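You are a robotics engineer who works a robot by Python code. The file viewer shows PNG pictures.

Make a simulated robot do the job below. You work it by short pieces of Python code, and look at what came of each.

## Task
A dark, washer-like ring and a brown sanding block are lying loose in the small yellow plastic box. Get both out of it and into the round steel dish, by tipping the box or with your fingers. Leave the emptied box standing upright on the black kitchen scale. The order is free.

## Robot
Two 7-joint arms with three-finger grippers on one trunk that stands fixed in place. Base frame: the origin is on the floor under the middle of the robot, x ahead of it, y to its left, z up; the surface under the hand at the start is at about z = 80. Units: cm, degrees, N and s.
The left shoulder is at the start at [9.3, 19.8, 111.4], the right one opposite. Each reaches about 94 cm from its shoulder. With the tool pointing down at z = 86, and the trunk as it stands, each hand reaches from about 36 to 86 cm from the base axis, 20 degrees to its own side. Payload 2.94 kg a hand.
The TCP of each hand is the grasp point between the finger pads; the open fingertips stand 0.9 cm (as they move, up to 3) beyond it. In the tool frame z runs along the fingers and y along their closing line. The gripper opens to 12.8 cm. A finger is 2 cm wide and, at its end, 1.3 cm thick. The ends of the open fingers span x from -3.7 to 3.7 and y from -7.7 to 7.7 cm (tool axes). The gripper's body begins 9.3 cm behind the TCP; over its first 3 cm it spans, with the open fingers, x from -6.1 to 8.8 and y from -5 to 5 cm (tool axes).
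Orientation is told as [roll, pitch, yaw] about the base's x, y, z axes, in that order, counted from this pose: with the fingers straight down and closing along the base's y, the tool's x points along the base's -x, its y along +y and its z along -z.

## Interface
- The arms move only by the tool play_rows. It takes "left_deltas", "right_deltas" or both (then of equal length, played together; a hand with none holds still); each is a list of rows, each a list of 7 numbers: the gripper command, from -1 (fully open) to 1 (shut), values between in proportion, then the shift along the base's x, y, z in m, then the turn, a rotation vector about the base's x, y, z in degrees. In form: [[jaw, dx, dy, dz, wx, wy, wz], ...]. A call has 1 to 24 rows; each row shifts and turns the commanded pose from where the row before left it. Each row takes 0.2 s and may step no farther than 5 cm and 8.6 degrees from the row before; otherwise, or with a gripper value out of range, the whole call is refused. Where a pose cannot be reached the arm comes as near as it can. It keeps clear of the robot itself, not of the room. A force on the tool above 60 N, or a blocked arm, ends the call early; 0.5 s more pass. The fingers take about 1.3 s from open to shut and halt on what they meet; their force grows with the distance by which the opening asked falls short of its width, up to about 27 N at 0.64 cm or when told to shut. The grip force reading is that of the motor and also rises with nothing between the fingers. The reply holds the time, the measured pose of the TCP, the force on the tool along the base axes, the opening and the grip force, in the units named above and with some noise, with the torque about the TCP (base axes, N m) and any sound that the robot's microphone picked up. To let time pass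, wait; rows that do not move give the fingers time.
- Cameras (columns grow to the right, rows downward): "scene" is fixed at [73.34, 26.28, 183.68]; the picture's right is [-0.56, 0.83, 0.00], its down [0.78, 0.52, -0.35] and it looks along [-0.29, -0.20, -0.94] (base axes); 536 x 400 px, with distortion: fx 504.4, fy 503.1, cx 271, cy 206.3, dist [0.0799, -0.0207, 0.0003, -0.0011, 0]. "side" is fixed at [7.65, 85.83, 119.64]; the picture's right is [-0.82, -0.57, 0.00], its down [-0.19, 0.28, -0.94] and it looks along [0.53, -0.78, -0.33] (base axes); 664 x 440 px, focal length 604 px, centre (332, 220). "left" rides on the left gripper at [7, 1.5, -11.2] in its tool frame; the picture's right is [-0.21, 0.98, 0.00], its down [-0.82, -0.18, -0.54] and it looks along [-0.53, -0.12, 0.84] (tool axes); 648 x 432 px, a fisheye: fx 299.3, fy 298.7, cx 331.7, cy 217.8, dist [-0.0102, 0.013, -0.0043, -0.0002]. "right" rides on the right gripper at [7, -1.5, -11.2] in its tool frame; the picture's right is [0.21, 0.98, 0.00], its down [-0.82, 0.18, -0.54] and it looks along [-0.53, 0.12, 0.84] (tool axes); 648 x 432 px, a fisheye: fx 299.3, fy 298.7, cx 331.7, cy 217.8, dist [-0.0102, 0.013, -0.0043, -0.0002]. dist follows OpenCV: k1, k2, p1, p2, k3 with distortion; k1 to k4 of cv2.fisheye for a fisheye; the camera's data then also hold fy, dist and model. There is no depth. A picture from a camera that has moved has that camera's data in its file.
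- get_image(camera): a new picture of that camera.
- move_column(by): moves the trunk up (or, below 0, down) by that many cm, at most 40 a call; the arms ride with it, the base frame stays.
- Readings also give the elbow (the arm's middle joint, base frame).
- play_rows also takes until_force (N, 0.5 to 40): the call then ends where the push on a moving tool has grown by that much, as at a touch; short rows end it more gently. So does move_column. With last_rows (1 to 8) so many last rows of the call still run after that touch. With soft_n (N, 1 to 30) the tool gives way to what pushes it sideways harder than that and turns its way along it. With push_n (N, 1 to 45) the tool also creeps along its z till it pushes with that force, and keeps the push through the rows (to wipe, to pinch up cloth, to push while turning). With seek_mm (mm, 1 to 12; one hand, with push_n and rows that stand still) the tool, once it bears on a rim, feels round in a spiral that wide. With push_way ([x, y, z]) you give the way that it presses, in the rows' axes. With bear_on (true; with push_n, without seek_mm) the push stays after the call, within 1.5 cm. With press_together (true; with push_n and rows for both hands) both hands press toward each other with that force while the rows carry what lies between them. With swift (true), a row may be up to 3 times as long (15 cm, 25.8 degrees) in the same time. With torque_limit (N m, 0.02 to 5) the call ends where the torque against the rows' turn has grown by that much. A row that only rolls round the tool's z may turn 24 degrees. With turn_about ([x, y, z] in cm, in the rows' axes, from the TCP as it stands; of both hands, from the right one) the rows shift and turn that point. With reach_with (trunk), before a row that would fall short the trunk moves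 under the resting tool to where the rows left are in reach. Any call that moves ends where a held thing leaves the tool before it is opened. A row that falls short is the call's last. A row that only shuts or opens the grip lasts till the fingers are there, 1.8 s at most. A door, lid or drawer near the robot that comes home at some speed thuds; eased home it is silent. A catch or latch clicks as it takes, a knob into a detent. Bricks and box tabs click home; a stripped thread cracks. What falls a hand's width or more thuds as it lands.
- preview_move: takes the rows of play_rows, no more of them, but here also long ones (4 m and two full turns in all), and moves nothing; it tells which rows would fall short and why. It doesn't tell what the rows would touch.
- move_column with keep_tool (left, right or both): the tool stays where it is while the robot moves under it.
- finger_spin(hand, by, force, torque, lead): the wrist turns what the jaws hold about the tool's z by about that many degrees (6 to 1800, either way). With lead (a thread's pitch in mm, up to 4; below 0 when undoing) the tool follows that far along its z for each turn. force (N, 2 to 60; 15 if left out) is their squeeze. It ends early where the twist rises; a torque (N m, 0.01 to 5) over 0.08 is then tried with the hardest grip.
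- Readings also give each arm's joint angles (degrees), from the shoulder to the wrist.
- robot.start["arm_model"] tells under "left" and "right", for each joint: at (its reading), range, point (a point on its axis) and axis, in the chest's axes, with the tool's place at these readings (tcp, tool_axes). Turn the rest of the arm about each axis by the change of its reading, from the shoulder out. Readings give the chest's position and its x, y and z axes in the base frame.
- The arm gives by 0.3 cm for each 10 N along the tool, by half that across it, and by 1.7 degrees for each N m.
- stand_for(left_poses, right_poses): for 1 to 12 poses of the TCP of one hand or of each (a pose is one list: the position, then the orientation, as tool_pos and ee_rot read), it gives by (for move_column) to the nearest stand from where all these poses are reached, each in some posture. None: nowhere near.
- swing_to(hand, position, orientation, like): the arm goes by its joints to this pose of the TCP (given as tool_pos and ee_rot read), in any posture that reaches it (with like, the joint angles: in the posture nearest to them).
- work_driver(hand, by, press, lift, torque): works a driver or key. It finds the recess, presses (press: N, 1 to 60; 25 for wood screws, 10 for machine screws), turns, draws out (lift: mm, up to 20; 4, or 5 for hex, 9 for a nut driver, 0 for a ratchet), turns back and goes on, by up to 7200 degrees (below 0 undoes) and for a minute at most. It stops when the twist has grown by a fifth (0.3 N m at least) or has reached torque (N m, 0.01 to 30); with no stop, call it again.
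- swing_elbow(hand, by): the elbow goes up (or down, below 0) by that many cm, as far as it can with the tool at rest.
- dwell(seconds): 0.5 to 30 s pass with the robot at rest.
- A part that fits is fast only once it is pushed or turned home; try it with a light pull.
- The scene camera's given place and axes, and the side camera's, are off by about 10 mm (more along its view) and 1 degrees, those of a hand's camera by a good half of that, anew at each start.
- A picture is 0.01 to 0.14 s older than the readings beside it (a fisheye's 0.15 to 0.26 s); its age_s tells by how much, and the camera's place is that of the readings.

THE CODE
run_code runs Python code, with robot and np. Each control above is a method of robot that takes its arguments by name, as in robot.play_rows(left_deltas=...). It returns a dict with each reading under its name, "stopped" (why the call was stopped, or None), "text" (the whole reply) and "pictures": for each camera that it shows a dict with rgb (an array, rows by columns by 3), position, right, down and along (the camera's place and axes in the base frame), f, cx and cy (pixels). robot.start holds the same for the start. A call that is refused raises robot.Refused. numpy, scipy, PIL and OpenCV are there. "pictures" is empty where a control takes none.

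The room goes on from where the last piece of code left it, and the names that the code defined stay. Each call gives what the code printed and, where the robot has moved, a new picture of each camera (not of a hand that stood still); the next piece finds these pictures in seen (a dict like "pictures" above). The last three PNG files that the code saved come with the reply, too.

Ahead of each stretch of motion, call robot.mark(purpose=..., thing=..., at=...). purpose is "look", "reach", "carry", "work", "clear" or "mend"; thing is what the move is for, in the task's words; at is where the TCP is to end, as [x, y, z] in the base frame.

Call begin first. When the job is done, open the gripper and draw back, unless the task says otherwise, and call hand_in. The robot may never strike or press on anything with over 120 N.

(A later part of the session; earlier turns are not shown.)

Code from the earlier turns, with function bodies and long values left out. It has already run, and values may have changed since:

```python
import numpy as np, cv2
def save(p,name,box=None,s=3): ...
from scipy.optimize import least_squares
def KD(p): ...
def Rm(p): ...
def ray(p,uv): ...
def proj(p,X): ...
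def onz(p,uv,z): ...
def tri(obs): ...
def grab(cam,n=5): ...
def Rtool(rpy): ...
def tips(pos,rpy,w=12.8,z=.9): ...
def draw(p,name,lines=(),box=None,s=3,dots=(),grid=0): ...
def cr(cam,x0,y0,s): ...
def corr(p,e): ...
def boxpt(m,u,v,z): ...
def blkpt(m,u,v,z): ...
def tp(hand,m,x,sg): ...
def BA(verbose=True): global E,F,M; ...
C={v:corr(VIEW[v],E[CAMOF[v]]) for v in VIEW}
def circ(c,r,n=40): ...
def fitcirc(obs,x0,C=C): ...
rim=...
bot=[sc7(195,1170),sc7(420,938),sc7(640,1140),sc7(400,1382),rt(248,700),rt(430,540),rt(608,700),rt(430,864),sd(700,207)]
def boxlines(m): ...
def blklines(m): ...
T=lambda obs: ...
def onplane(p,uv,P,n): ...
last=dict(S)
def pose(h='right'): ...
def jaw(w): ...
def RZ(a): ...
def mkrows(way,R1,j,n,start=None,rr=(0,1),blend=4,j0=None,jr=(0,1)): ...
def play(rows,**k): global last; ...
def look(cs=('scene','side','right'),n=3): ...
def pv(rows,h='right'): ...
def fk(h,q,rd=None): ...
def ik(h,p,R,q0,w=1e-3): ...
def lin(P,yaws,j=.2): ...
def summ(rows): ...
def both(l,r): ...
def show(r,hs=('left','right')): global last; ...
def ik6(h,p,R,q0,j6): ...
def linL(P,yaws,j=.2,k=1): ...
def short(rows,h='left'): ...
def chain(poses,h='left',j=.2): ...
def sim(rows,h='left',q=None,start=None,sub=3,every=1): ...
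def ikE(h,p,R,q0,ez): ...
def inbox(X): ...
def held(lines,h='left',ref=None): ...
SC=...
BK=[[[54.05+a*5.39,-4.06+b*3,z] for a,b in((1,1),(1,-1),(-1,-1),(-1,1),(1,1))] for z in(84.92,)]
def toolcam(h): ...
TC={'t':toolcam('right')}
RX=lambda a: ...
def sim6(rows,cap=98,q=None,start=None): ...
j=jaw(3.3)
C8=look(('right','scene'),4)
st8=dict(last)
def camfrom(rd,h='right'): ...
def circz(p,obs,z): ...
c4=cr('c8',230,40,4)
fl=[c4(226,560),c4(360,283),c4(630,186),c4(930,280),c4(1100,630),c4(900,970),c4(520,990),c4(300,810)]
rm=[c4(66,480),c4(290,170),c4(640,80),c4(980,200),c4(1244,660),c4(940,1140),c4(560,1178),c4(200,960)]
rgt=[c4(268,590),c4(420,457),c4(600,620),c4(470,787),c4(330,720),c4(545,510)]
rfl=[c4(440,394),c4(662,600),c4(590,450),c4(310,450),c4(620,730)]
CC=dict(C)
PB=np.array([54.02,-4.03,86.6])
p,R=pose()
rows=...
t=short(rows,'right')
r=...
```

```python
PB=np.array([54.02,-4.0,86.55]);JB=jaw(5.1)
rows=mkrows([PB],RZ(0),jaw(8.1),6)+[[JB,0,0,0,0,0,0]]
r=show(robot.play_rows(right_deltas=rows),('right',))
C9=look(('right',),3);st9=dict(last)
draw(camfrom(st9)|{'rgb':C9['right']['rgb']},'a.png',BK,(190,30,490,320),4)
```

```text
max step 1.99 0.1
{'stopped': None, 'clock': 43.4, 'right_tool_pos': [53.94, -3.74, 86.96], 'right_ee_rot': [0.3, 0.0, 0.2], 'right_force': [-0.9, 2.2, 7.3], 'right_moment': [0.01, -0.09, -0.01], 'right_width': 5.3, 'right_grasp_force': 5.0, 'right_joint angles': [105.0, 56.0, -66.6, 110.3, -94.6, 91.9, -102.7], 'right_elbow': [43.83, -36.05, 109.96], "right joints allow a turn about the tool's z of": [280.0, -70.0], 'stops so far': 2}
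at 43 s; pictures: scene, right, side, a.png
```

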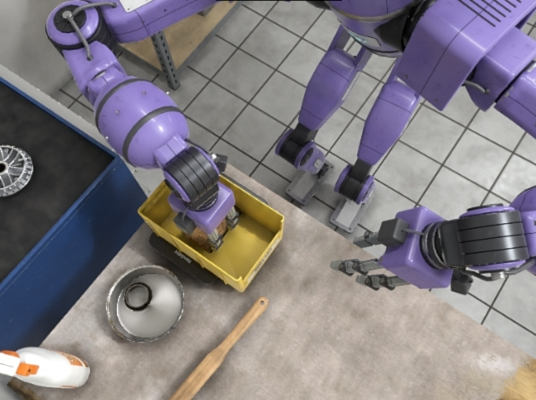

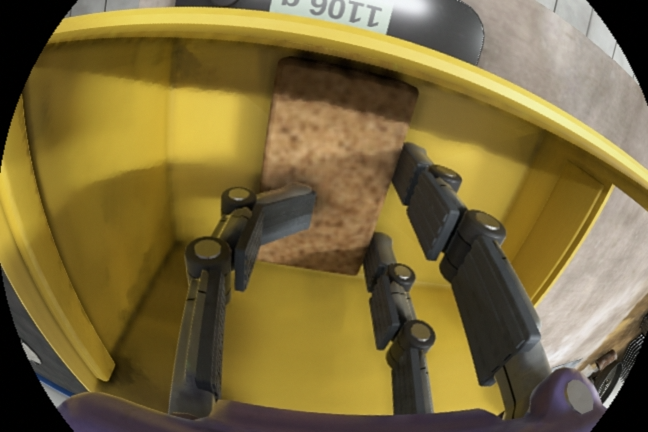

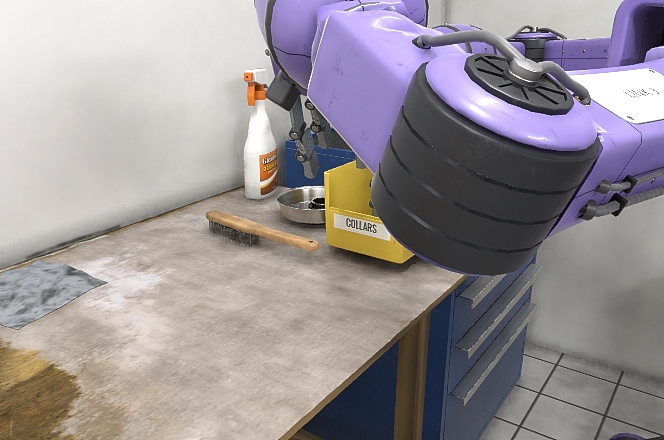

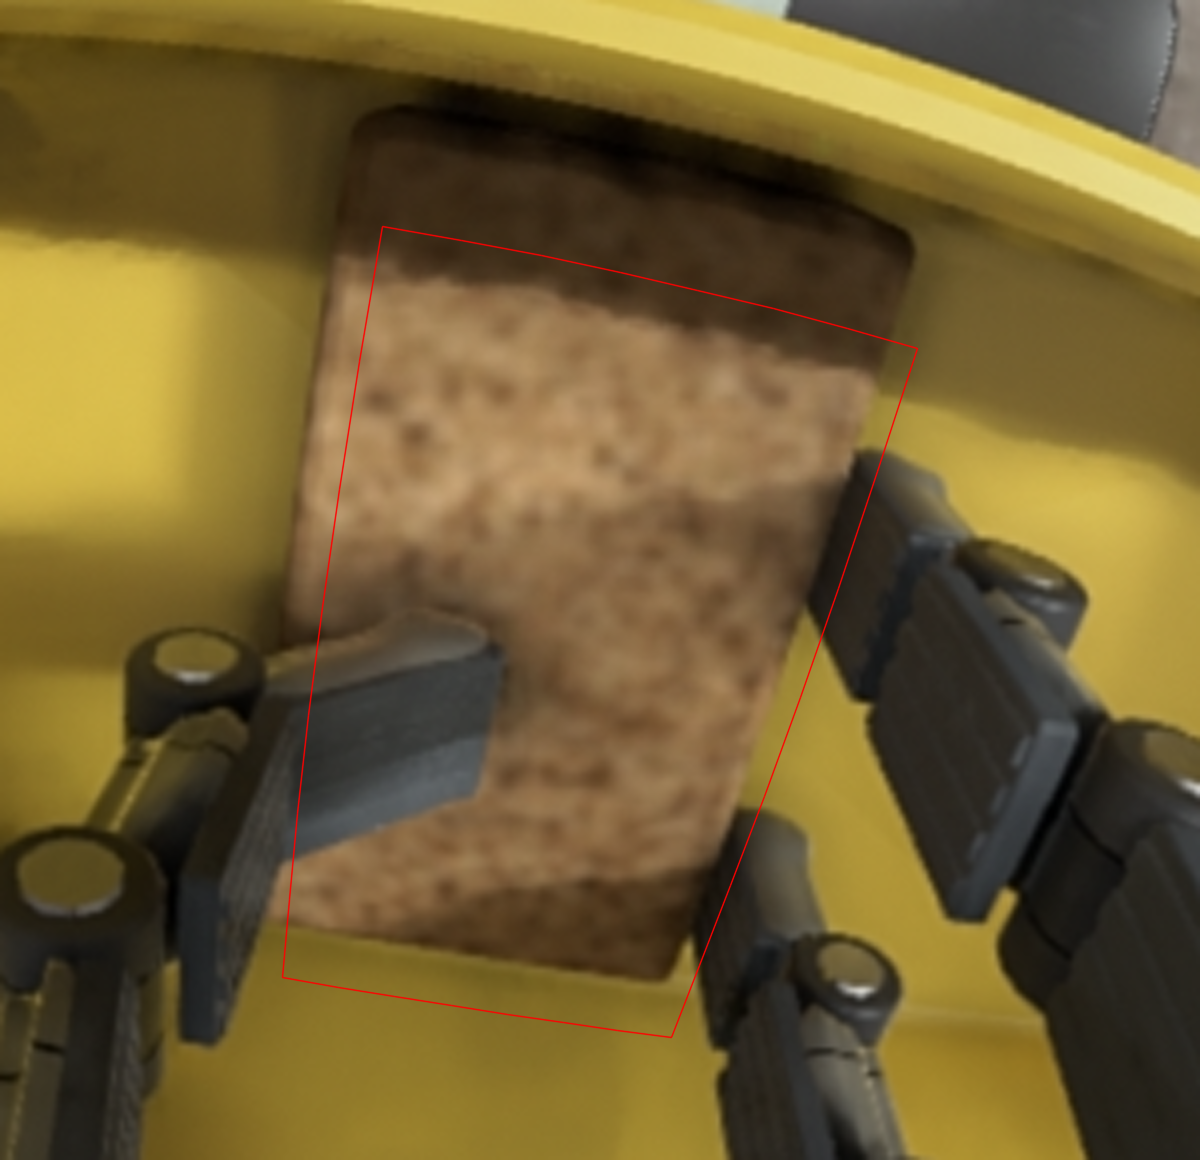

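```python
print(r['text'])
C9=look(('left','scene','side','right'),4)
draw(C9['left'],'a.png',(),(240,110,440,350),6)
draw(C9['scene'],'b.png',SC,(110,130,300,310),7)
draw(C9['right'],'c.png',(),None,2.5)
```

```text
clock: 43.4
left_tool_pos: [47.92, 24.94, 103.84]
left_ee_rot: [2.3, -29.9, -76.3]
left_force: [-1.0, 0.5, 0.4]
left_moment: [0.0, -0.01, 0.02]
left_width: 4.47
left_grasp_force: 0.1
left_joint angles: [36.2, 91.5, 21.1, 120.5, 115.3, -83.9, -31.4]
left_elbow: [19.09, 55.17, 111.98]
right_tool_pos: [53.94, -3.74, 86.96]
right_ee_rot: [0.3, 0.0, 0.2]
right_force: [-0.9, 2.2, 7.3]
right_moment: [0.01, -0.09, -0.01]
right_width: 5.3
right_grasp_force: 5.0
right_joint angles: [105.0, 56.0, -66.6, 110.3, -94.6, 91.9, -102.7]
right_elbow: [43.83, -36.05, 109.96]
right joints allow a turn about the tool's z of: [280.0, -70.0]
trunk travel left (down, up): [-33.5, 21.2]
chest position: [6.61, 0.07, 113.14]
chest axes: [[0.8408, -0.0001, -0.5413], [0.0, 1.0, -0.0002], [0.5413, 0.0002, 0.8408]]
stops so far: 2
at 43 s; pictures: a.png, b.png, c.png
```

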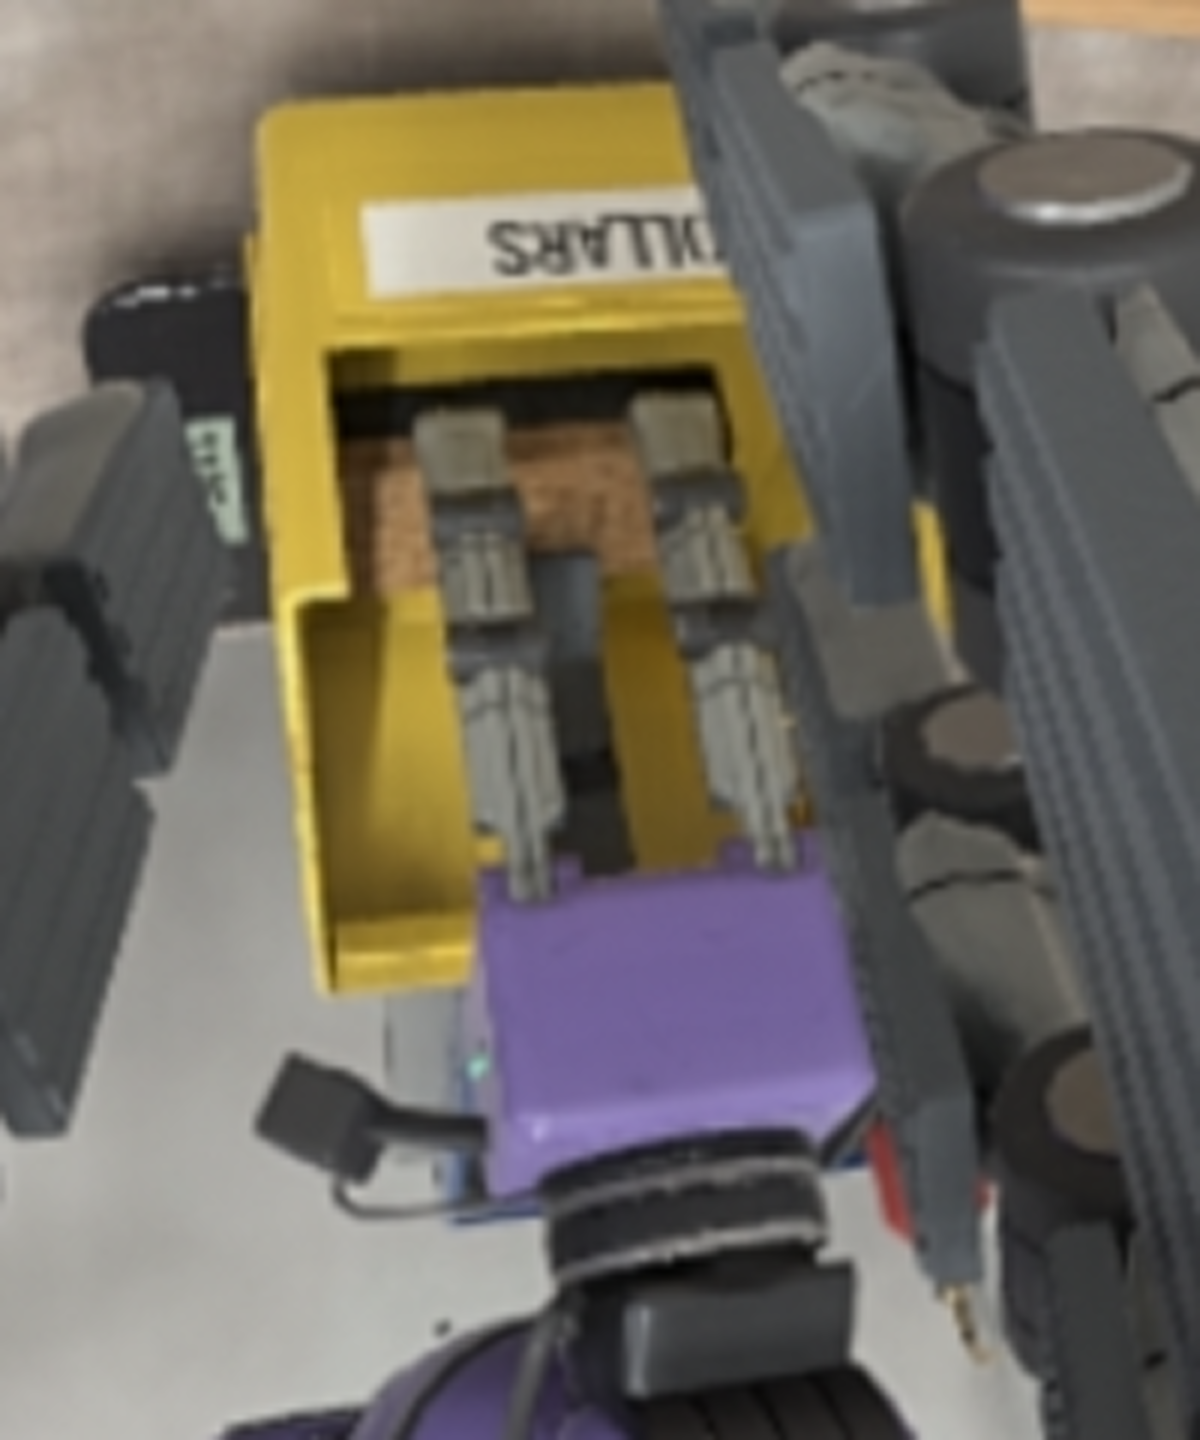

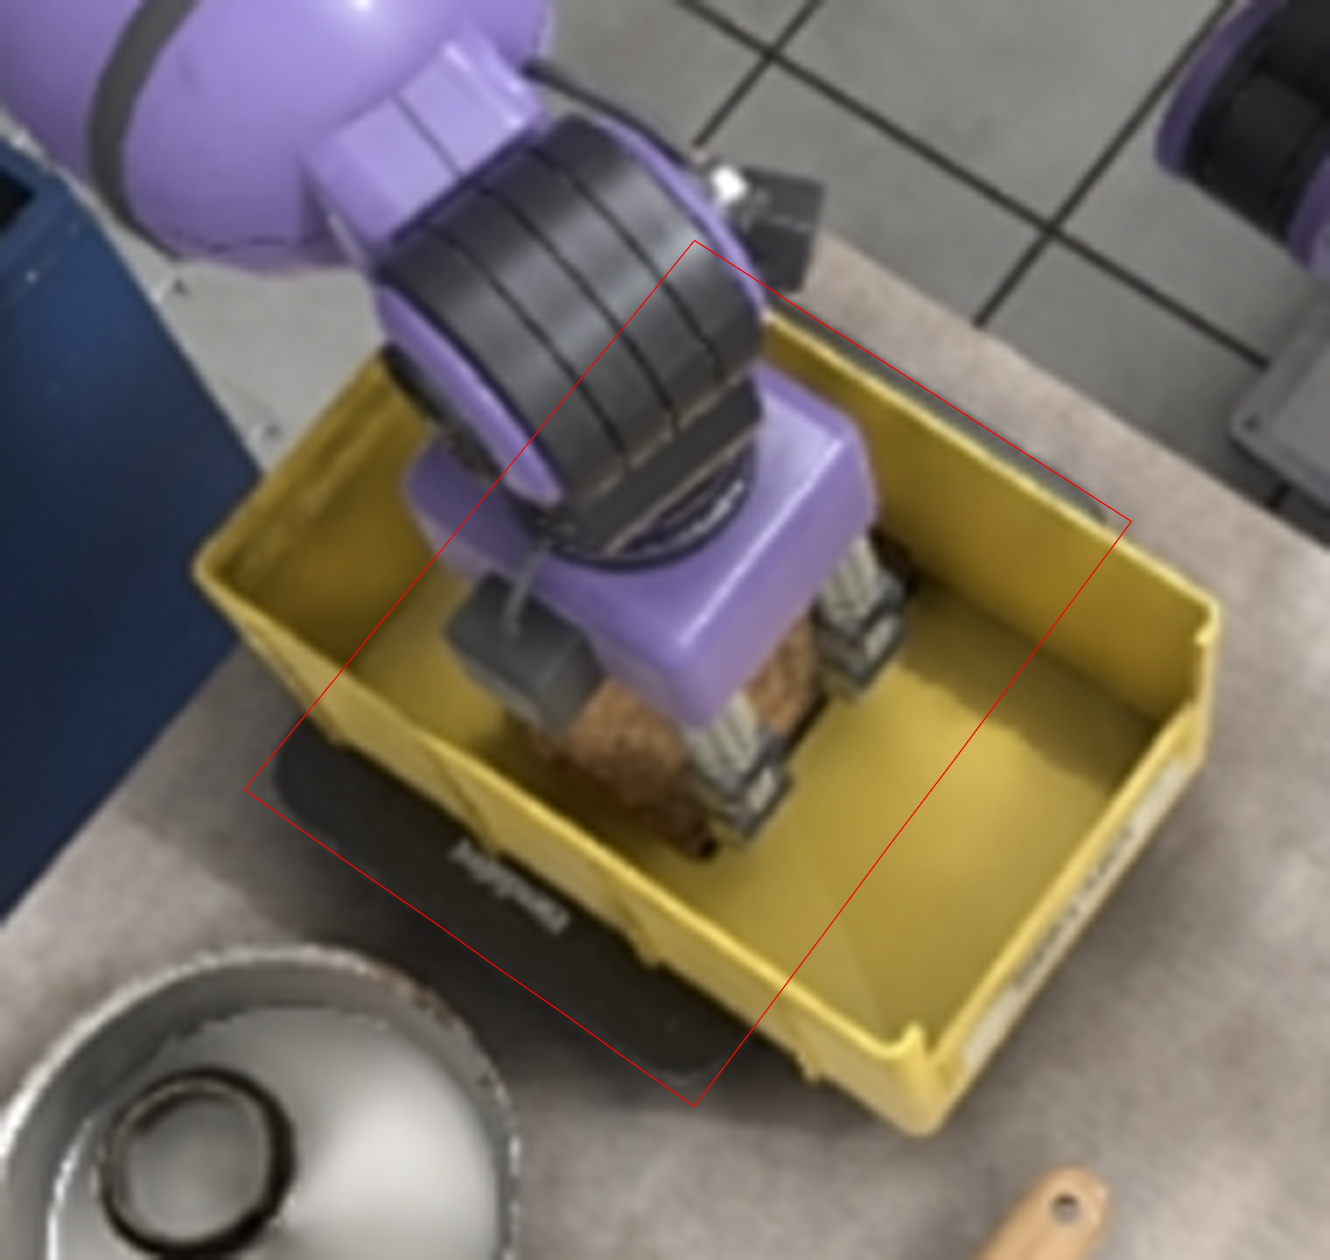

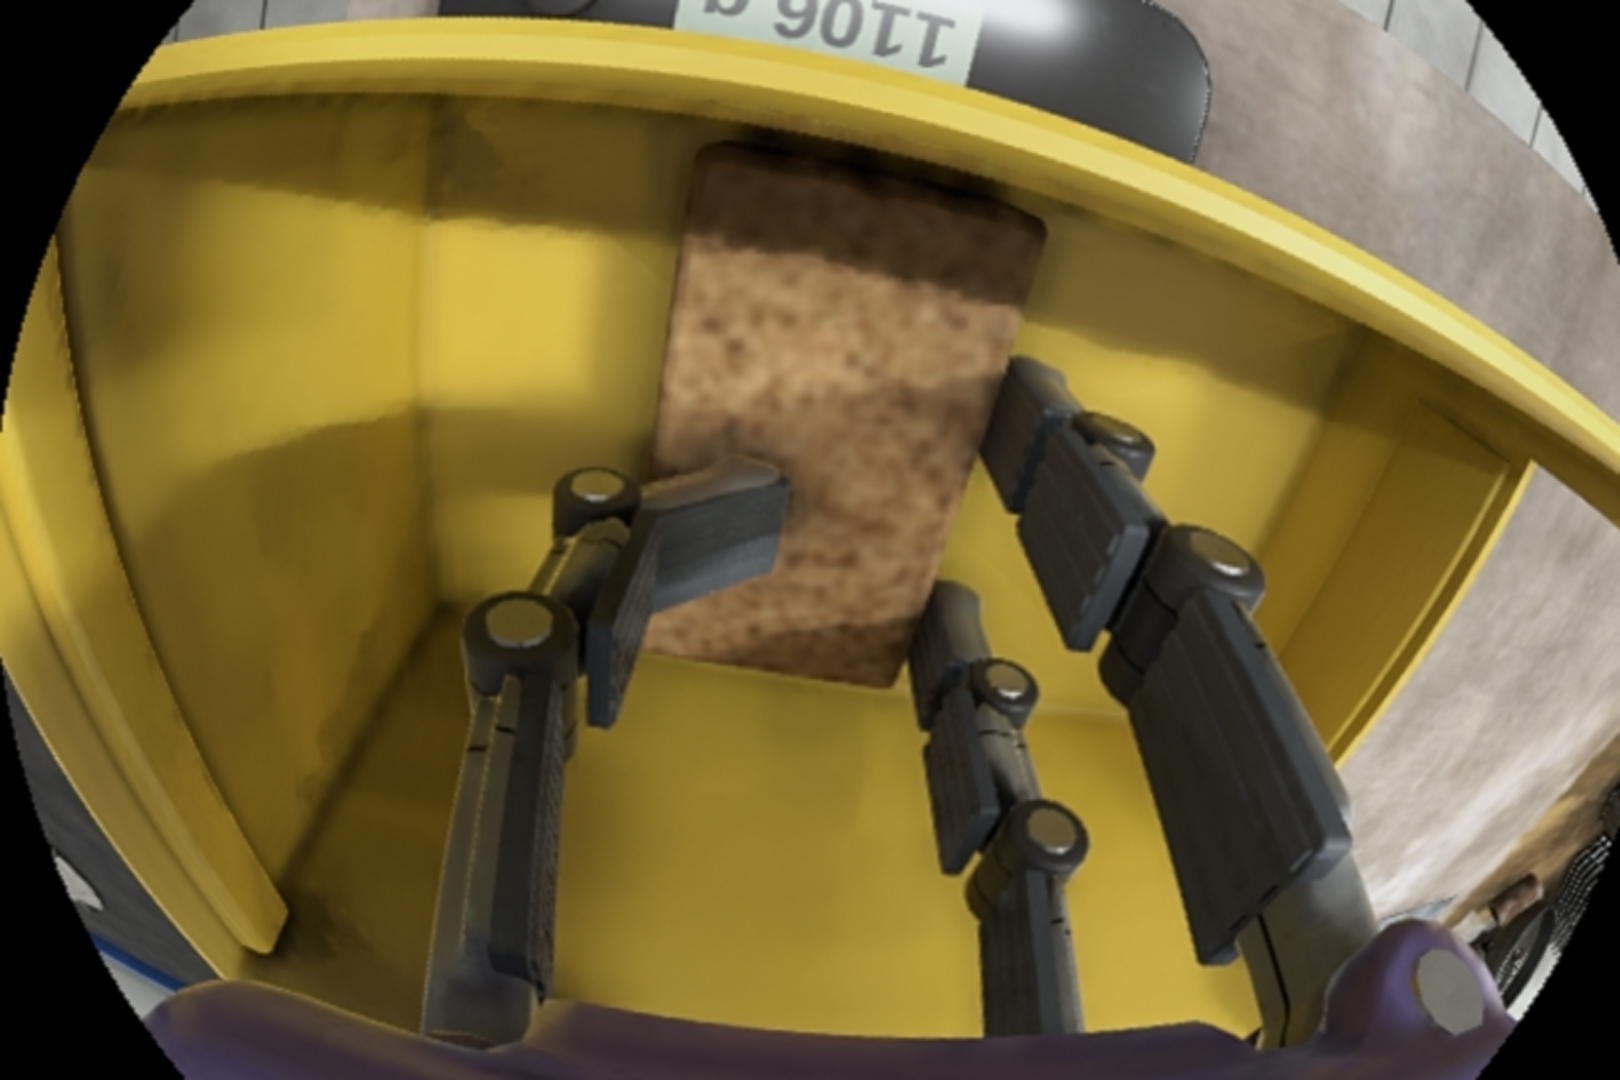

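```python
robot.mark(purpose='mend',thing='brown sanding block',at=[53.4,-4.2,89.8])
rows=[[jaw(5.4),0,0,.006,0,0,0],[jaw(6.0),0,0,.007,0,0,0],[jaw(6.8),0,0,.008,0,0,0],[jaw(8),-.003,-.001,.007,0,0,0],[jaw(9),-.003,-.001,.004,0,0,0]]
r=show(robot.play_rows(right_deltas=rows),('right',))
C9=look(('left','scene','right'),3);st9=dict(last)
draw(C9['left'],'a.png',(),(240,110,440,350),5)
draw(C9['right'],'c.png',BK,(170,0,520,320),4)
```

```text
{'stopped': None, 'clock': 44.6, 'right_tool_pos': [53.35, -4.31, 89.69], 'right_ee_rot': [0.0, 0.1, 0.1], 'right_force': [-0.5, -0.7, 0.9], 'right_moment': [0.03, -0.03, 0.0], 'right_width': 9.01, 'right_grasp_force': 0.0, 'right_joint angles': [106.8, 57.4, -64.9, 112.1, -91.8, 94.1, -101.7], 'right_elbow': [43.65, -36.65, 111.2], "right joints allow a turn about the tool's z of": [270.0, -70.0], 'stops so far': 2}
at 45 s; pictures: scene, right, side, a.png, c.png
```

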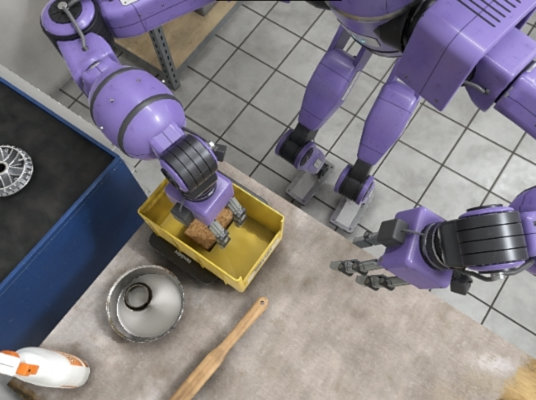

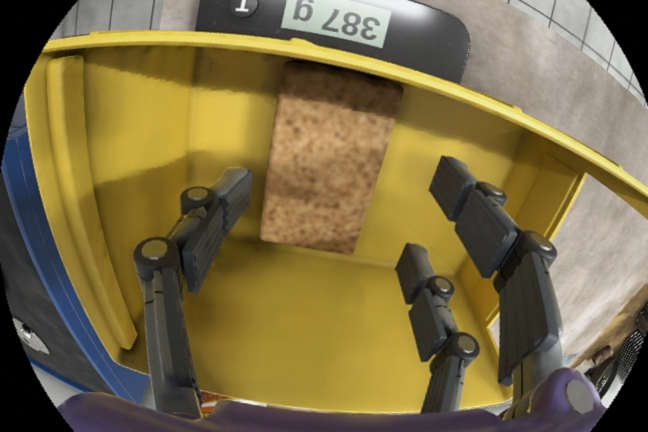

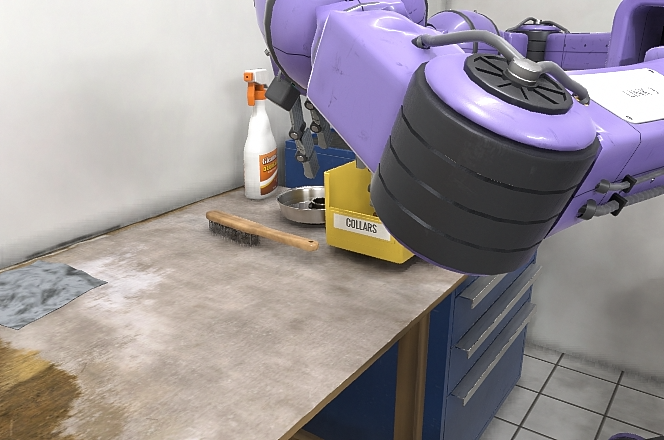

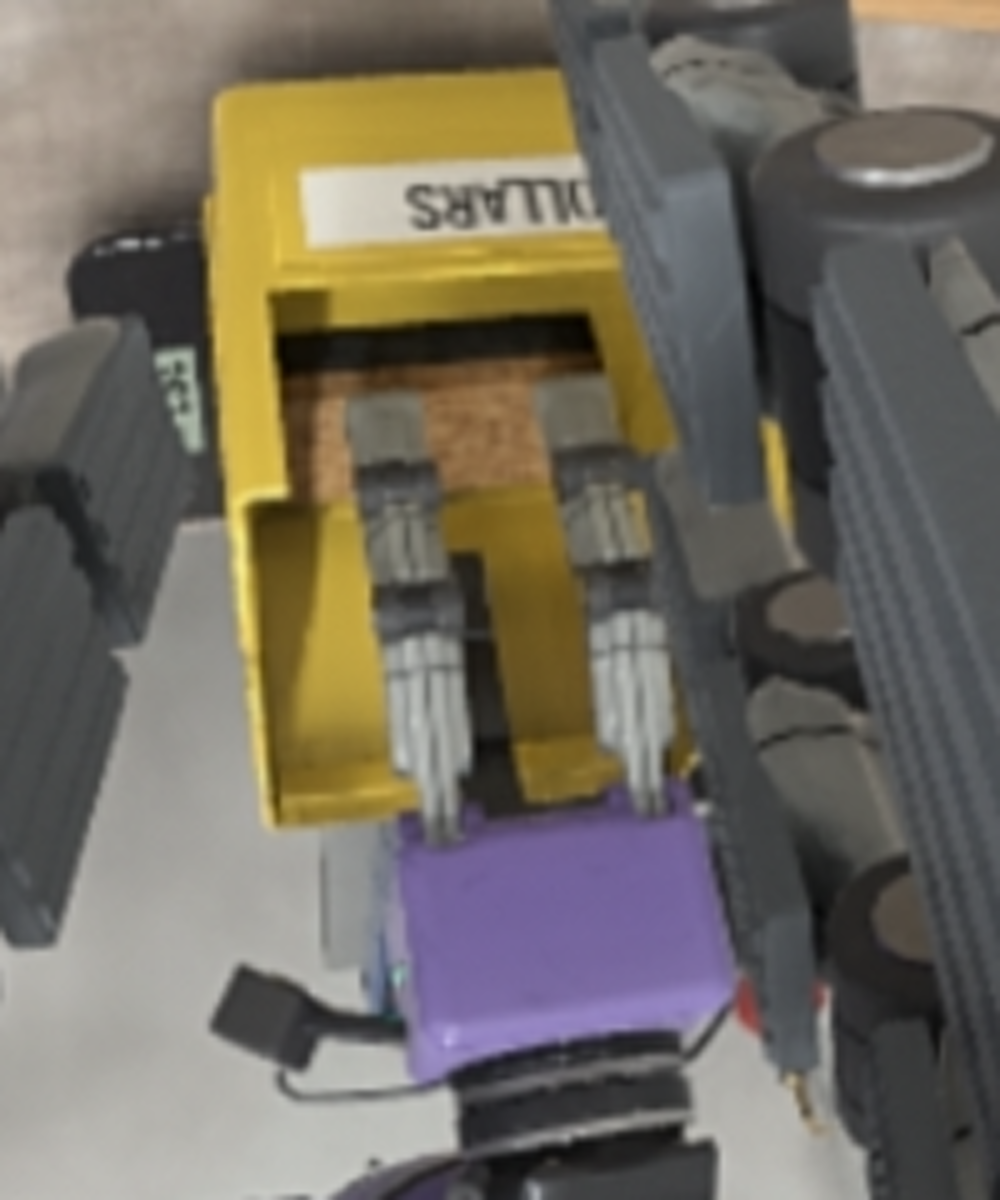

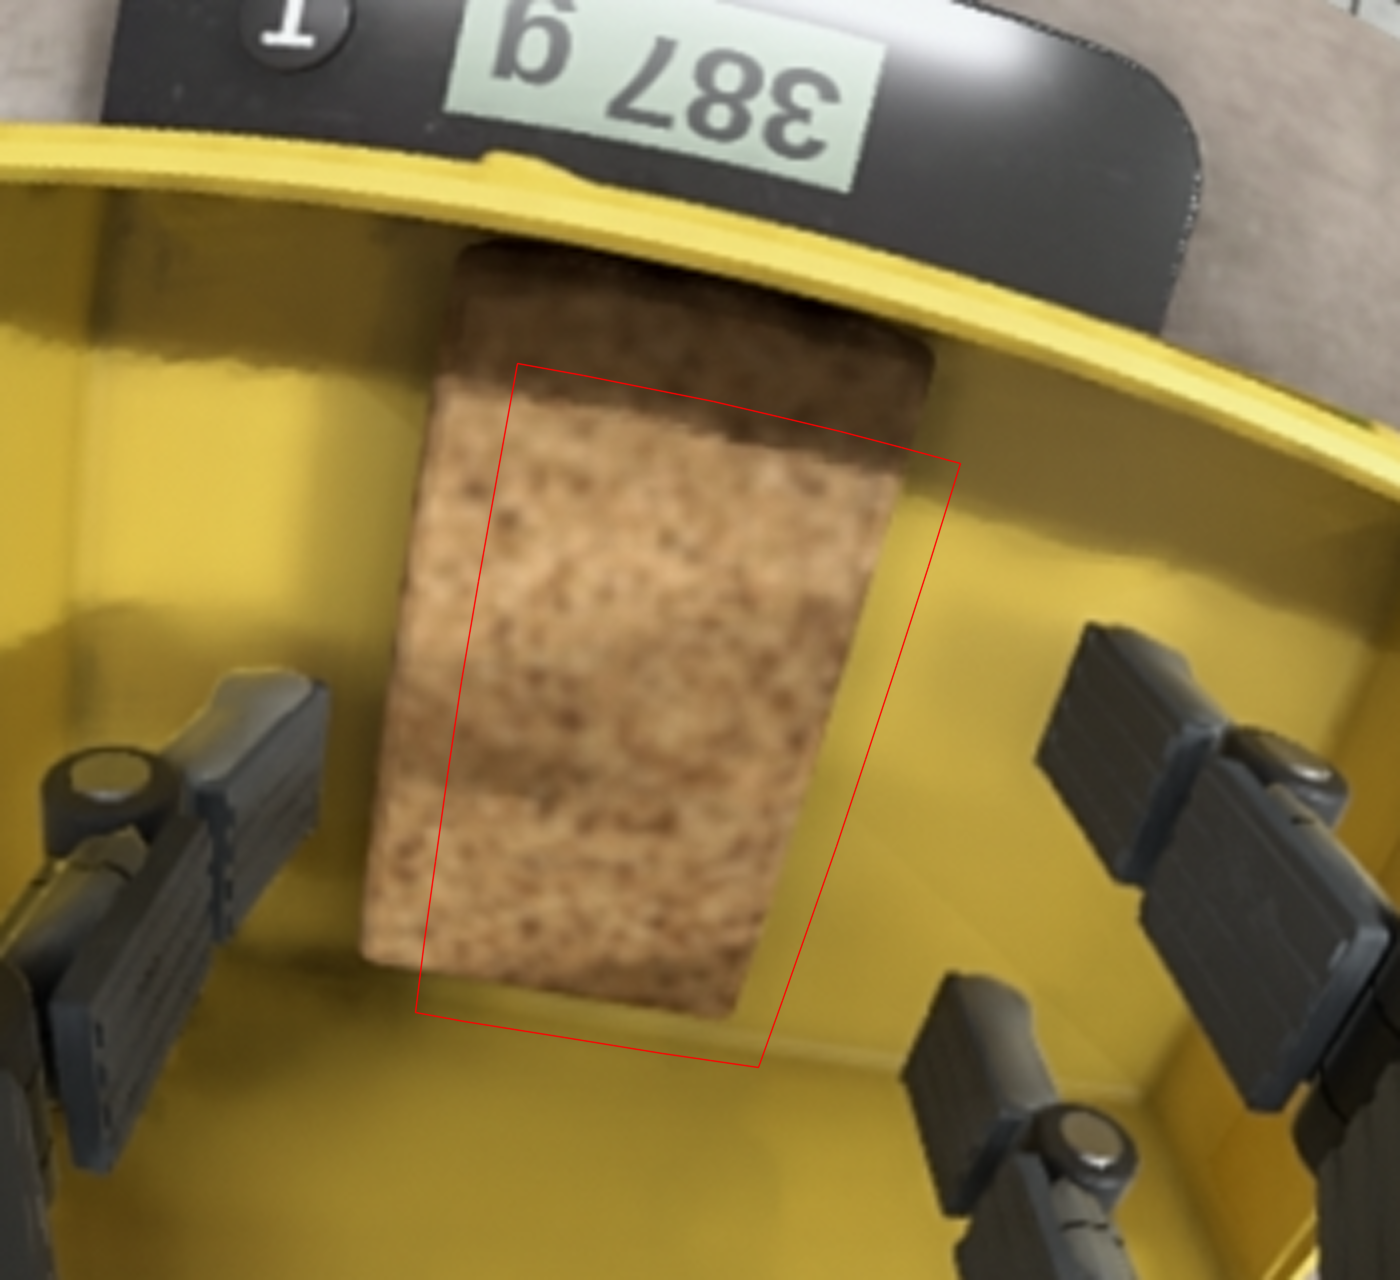

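```python
c9=cr('right',170,0,4)
def edges(p,z,**E_):
    return {k:np.array([onz(p,uv,z)[:2] for _,uv,_ in L]) for k,L in E_.items()}
cs=[]
for p in(C9['right'],camfrom(st9)):
    e=edges(p,84.75,r=[c9(447,300),c9(362,930)],l=[c9(925,400),c9(742,995)],far=[c9(390,966),c9(700,1018)]);print(e)
    cs.append([e['far'][:,0].mean()-5.42,(e['r'][:,1].mean()+e['l'][:,1].mean())/2])
PB=np.r_[np.mean(cs,0),86.15];print(PB)
robot.mark(purpose='mend',thing='brown sanding block',at=PB.round(1).tolist())
rows=mkrows([PB+[0,0,2],PB],RZ(0),jaw(9),6,blend=1)+[[jaw(9),0,0,0,0,0,0],[jaw(7.0),0,0,0,0,0,0]]
r=show(robot.play_rows(right_deltas=rows,until_force=5),('right',))
C9=look(('left','right'),3);st9=dict(last)
draw(C9['left'],'a.png',(),(240,110,440,350),5)
draw(C9['right'],'c.png',(),(170,0,520,320),4)
```

```text
{'r': array([[48.01, -8.12],
       [58.05, -8.11]]), 'l': array([[47.97, -1.73],
       [58.06, -1.7 ]]), 'far': array([[58.68, -7.58],
       [58.68, -2.27]])}
{'r': array([[47.9 , -8.27],
       [57.93, -8.24]]), 'l': array([[47.86, -1.87],
       [57.93, -1.84]]), 'far': array([[58.56, -7.71],
       [58.55, -2.41]])}
[53.2  -4.99 86.15]
max step 0.91 0.04
{'stopped': None, 'clock': 47.5, 'right_tool_pos': [53.27, -4.85, 86.25], 'right_ee_rot': [0.0, 0.2, 0.1], 'right_force': [-0.1, -0.4, -0.3], 'right_mean force': [-0.04, 0.26, 0.0], 'right_moment': [0.01, 0.0, 0.01], 'right_width': 6.99, 'right_grasp_force': 0.1, 'right_joint angles': [103.5, 57.5, -66.4, 112.3, -95.3, 91.5, -102.4], 'right_elbow': [42.88, -37.02, 109.66], "right joints allow a turn about the tool's z of": [280.0, -70.0], 'stops so far': 2}
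at 48 s; pictures: scene, right, side, a.png, c.png
```

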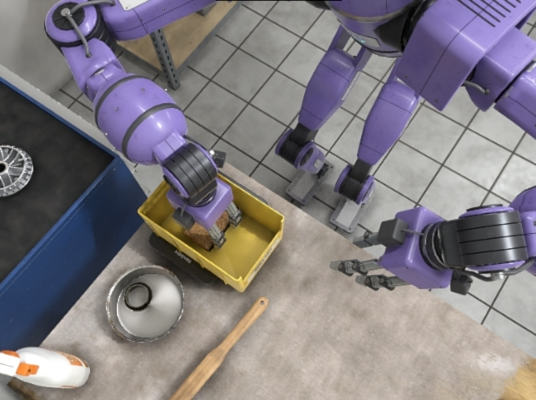

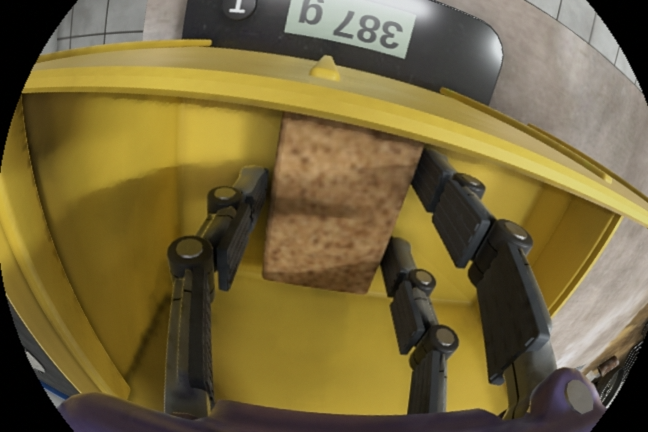

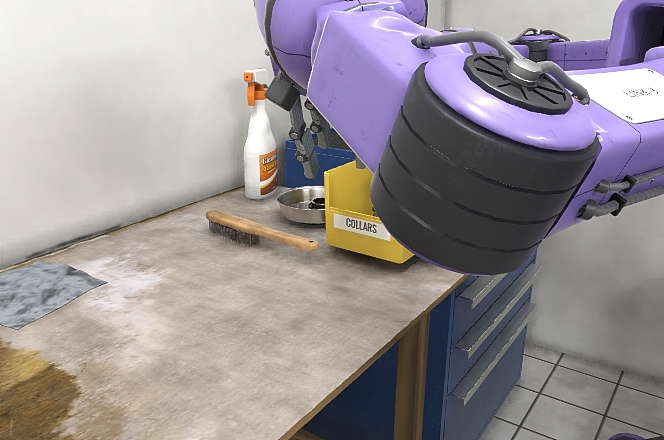

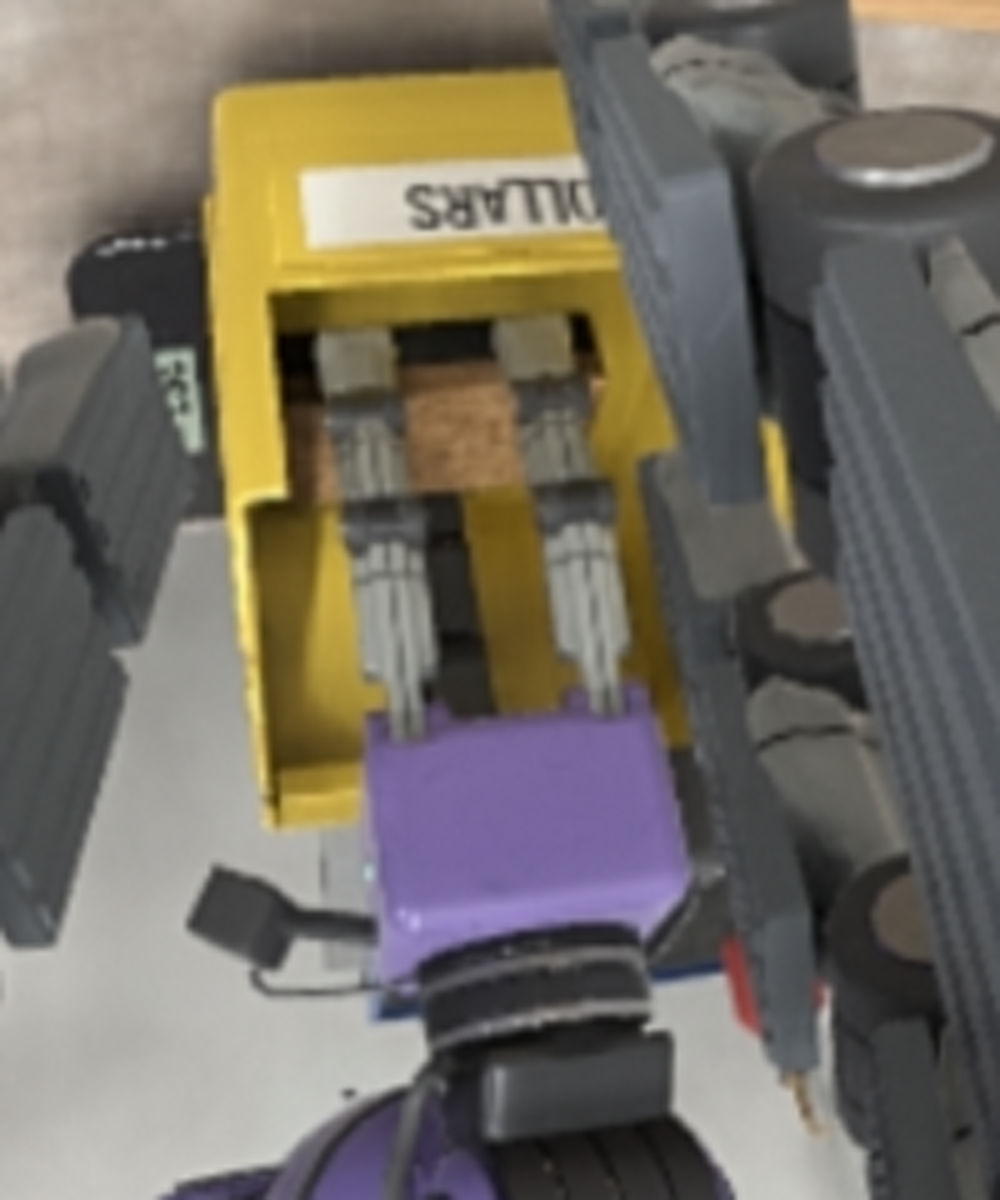

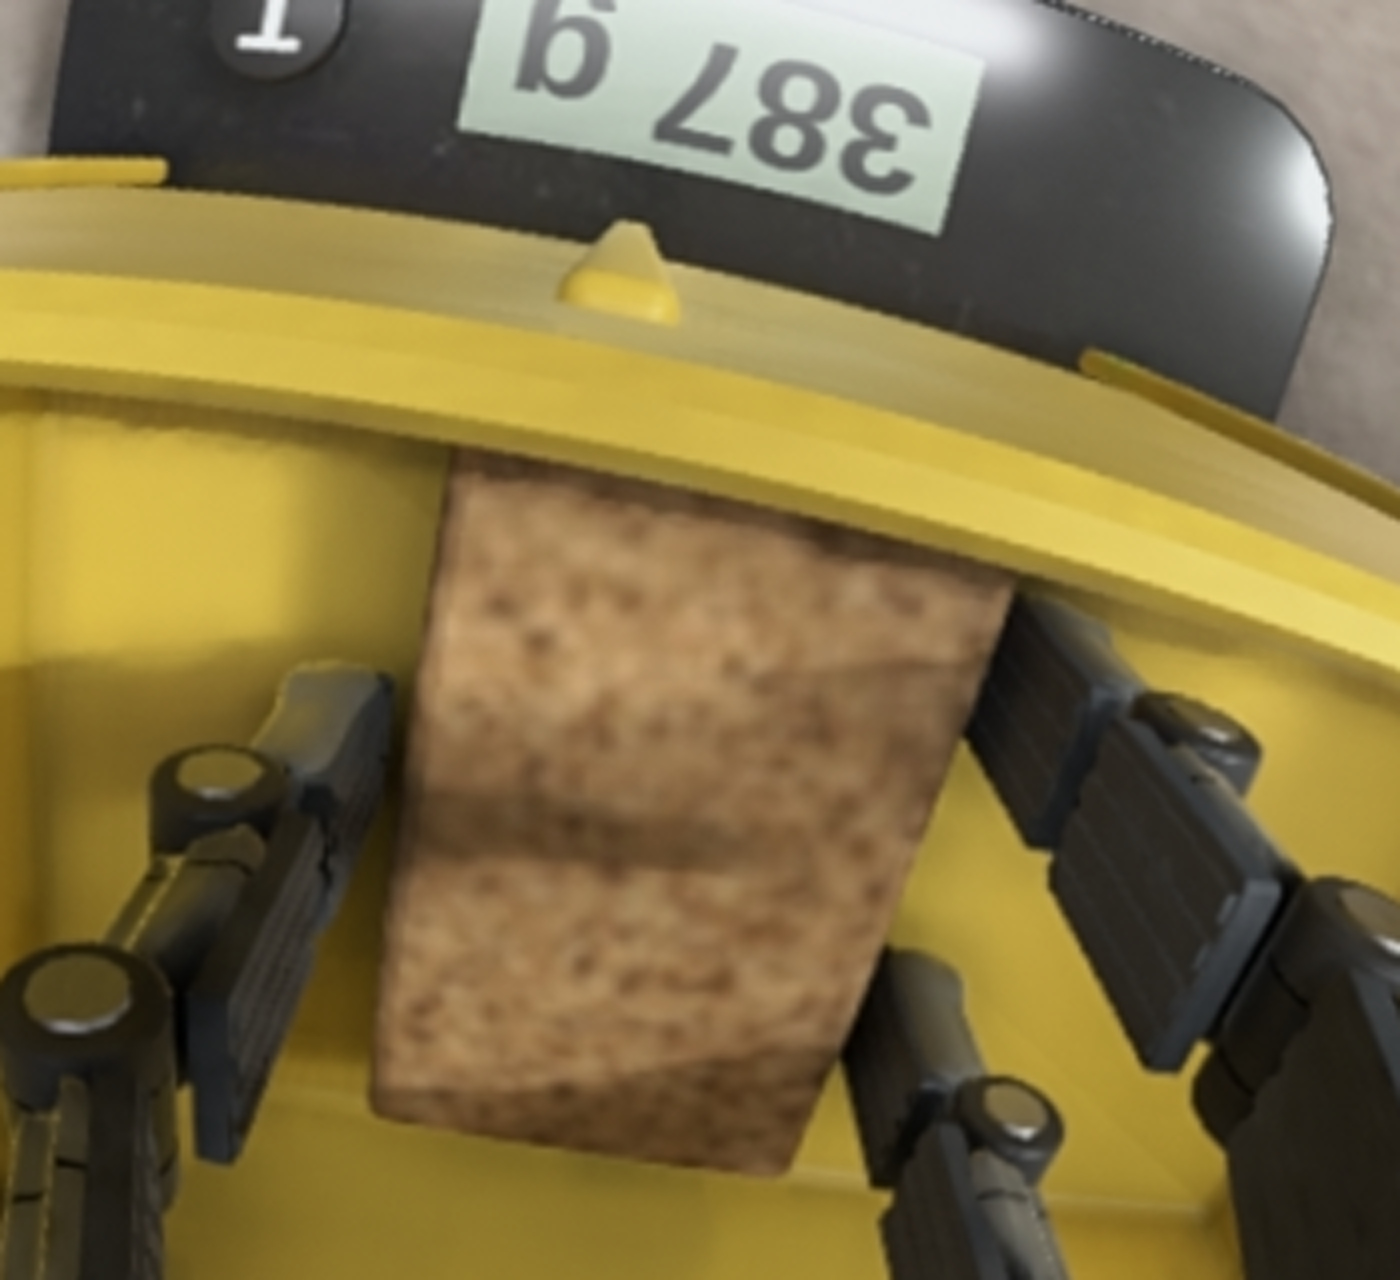

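```python
JB=jaw(6.1)
r=show(robot.play_rows(right_deltas=[[JB,0,0,0,0,0,0]]),('right',))
```

```text
{'stopped': None, 'clock': 48.3, 'right_tool_pos': [53.27, -4.85, 86.26], 'right_ee_rot': [0.1, 0.2, 0.1], 'right_force': [0.1, -0.4, -0.2], 'right_mean force': [0.16, 0.03, 0.08], 'right_moment': [0.03, 0.03, -0.03], 'right_width': 6.2, 'right_grasp_force': 2.0, 'right_joint angles': [103.5, 57.5, -66.4, 112.3, -95.3, 91.5, -102.4], 'right_elbow': [42.88, -37.02, 109.66], "right joints allow a turn about the tool's z of": [280.0, -70.0], 'stops so far': 2}
at 48 s; pictures: scene, right, side
```

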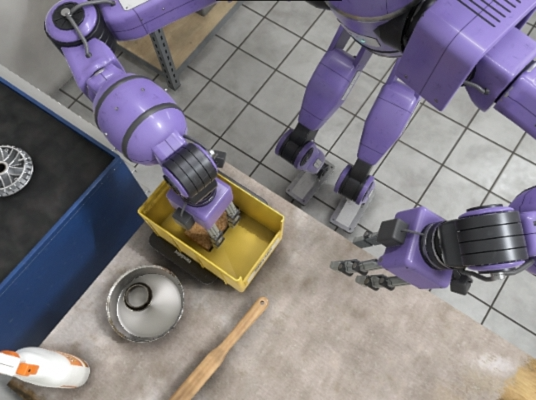

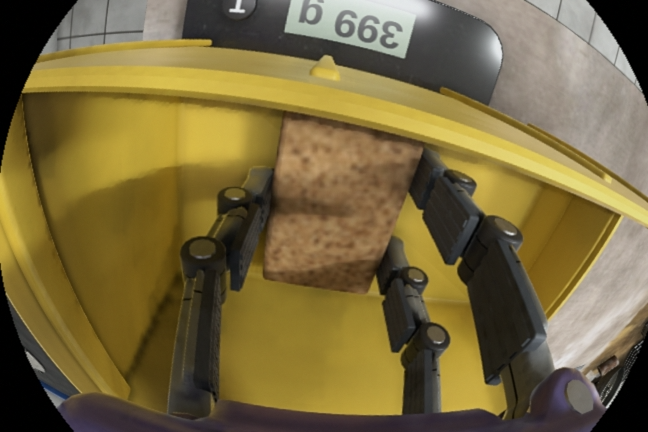

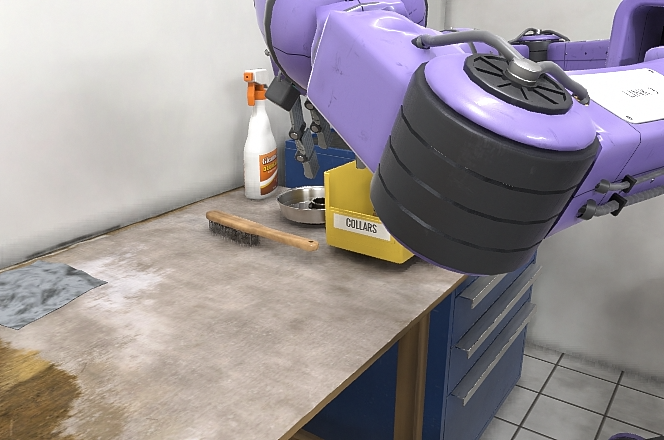

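```python
JB=jaw(5.78)
r=show(robot.play_rows(right_deltas=[[JB,0,0,0,0,0,0]]),('right',))
C9=look(('scene','right'),3);st9=dict(last)
draw(C9['right'],'c.png',(),(170,0,520,320),3)
s7=cr('scene',110,130,7)
print('box corners',[onz(C9['scene'],q[1],94.25) for q in(s7(190,570),s7(893,1060),s7(1220,603))])
```

```text
{'stopped': None, 'clock': 49.1, 'right_tool_pos': [53.27, -4.85, 86.26], 'right_ee_rot': [0.1, 0.2, 0.1], 'right_force': [0.8, 0.3, 0.3], 'right_mean force': [0.02, -0.12, 0.03], 'right_moment': [0.03, 0.0, 0.02], 'right_width': 6.2, 'right_grasp_force': 14.7, 'right_joint angles': [103.5, 57.5, -66.4, 112.3, -95.3, 91.5, -102.4], 'right_elbow': [42.88, -37.02, 109.66], "right joints allow a turn about the tool's z of": [280.0, -70.0], 'stops so far': 2}
box corners [array([ 61.24, -14.52,  94.25]), array([61.34,  8.79, 94.25]), array([46.45,  8.67, 94.25])]
at 49 s; pictures: scene, side, c.png
```

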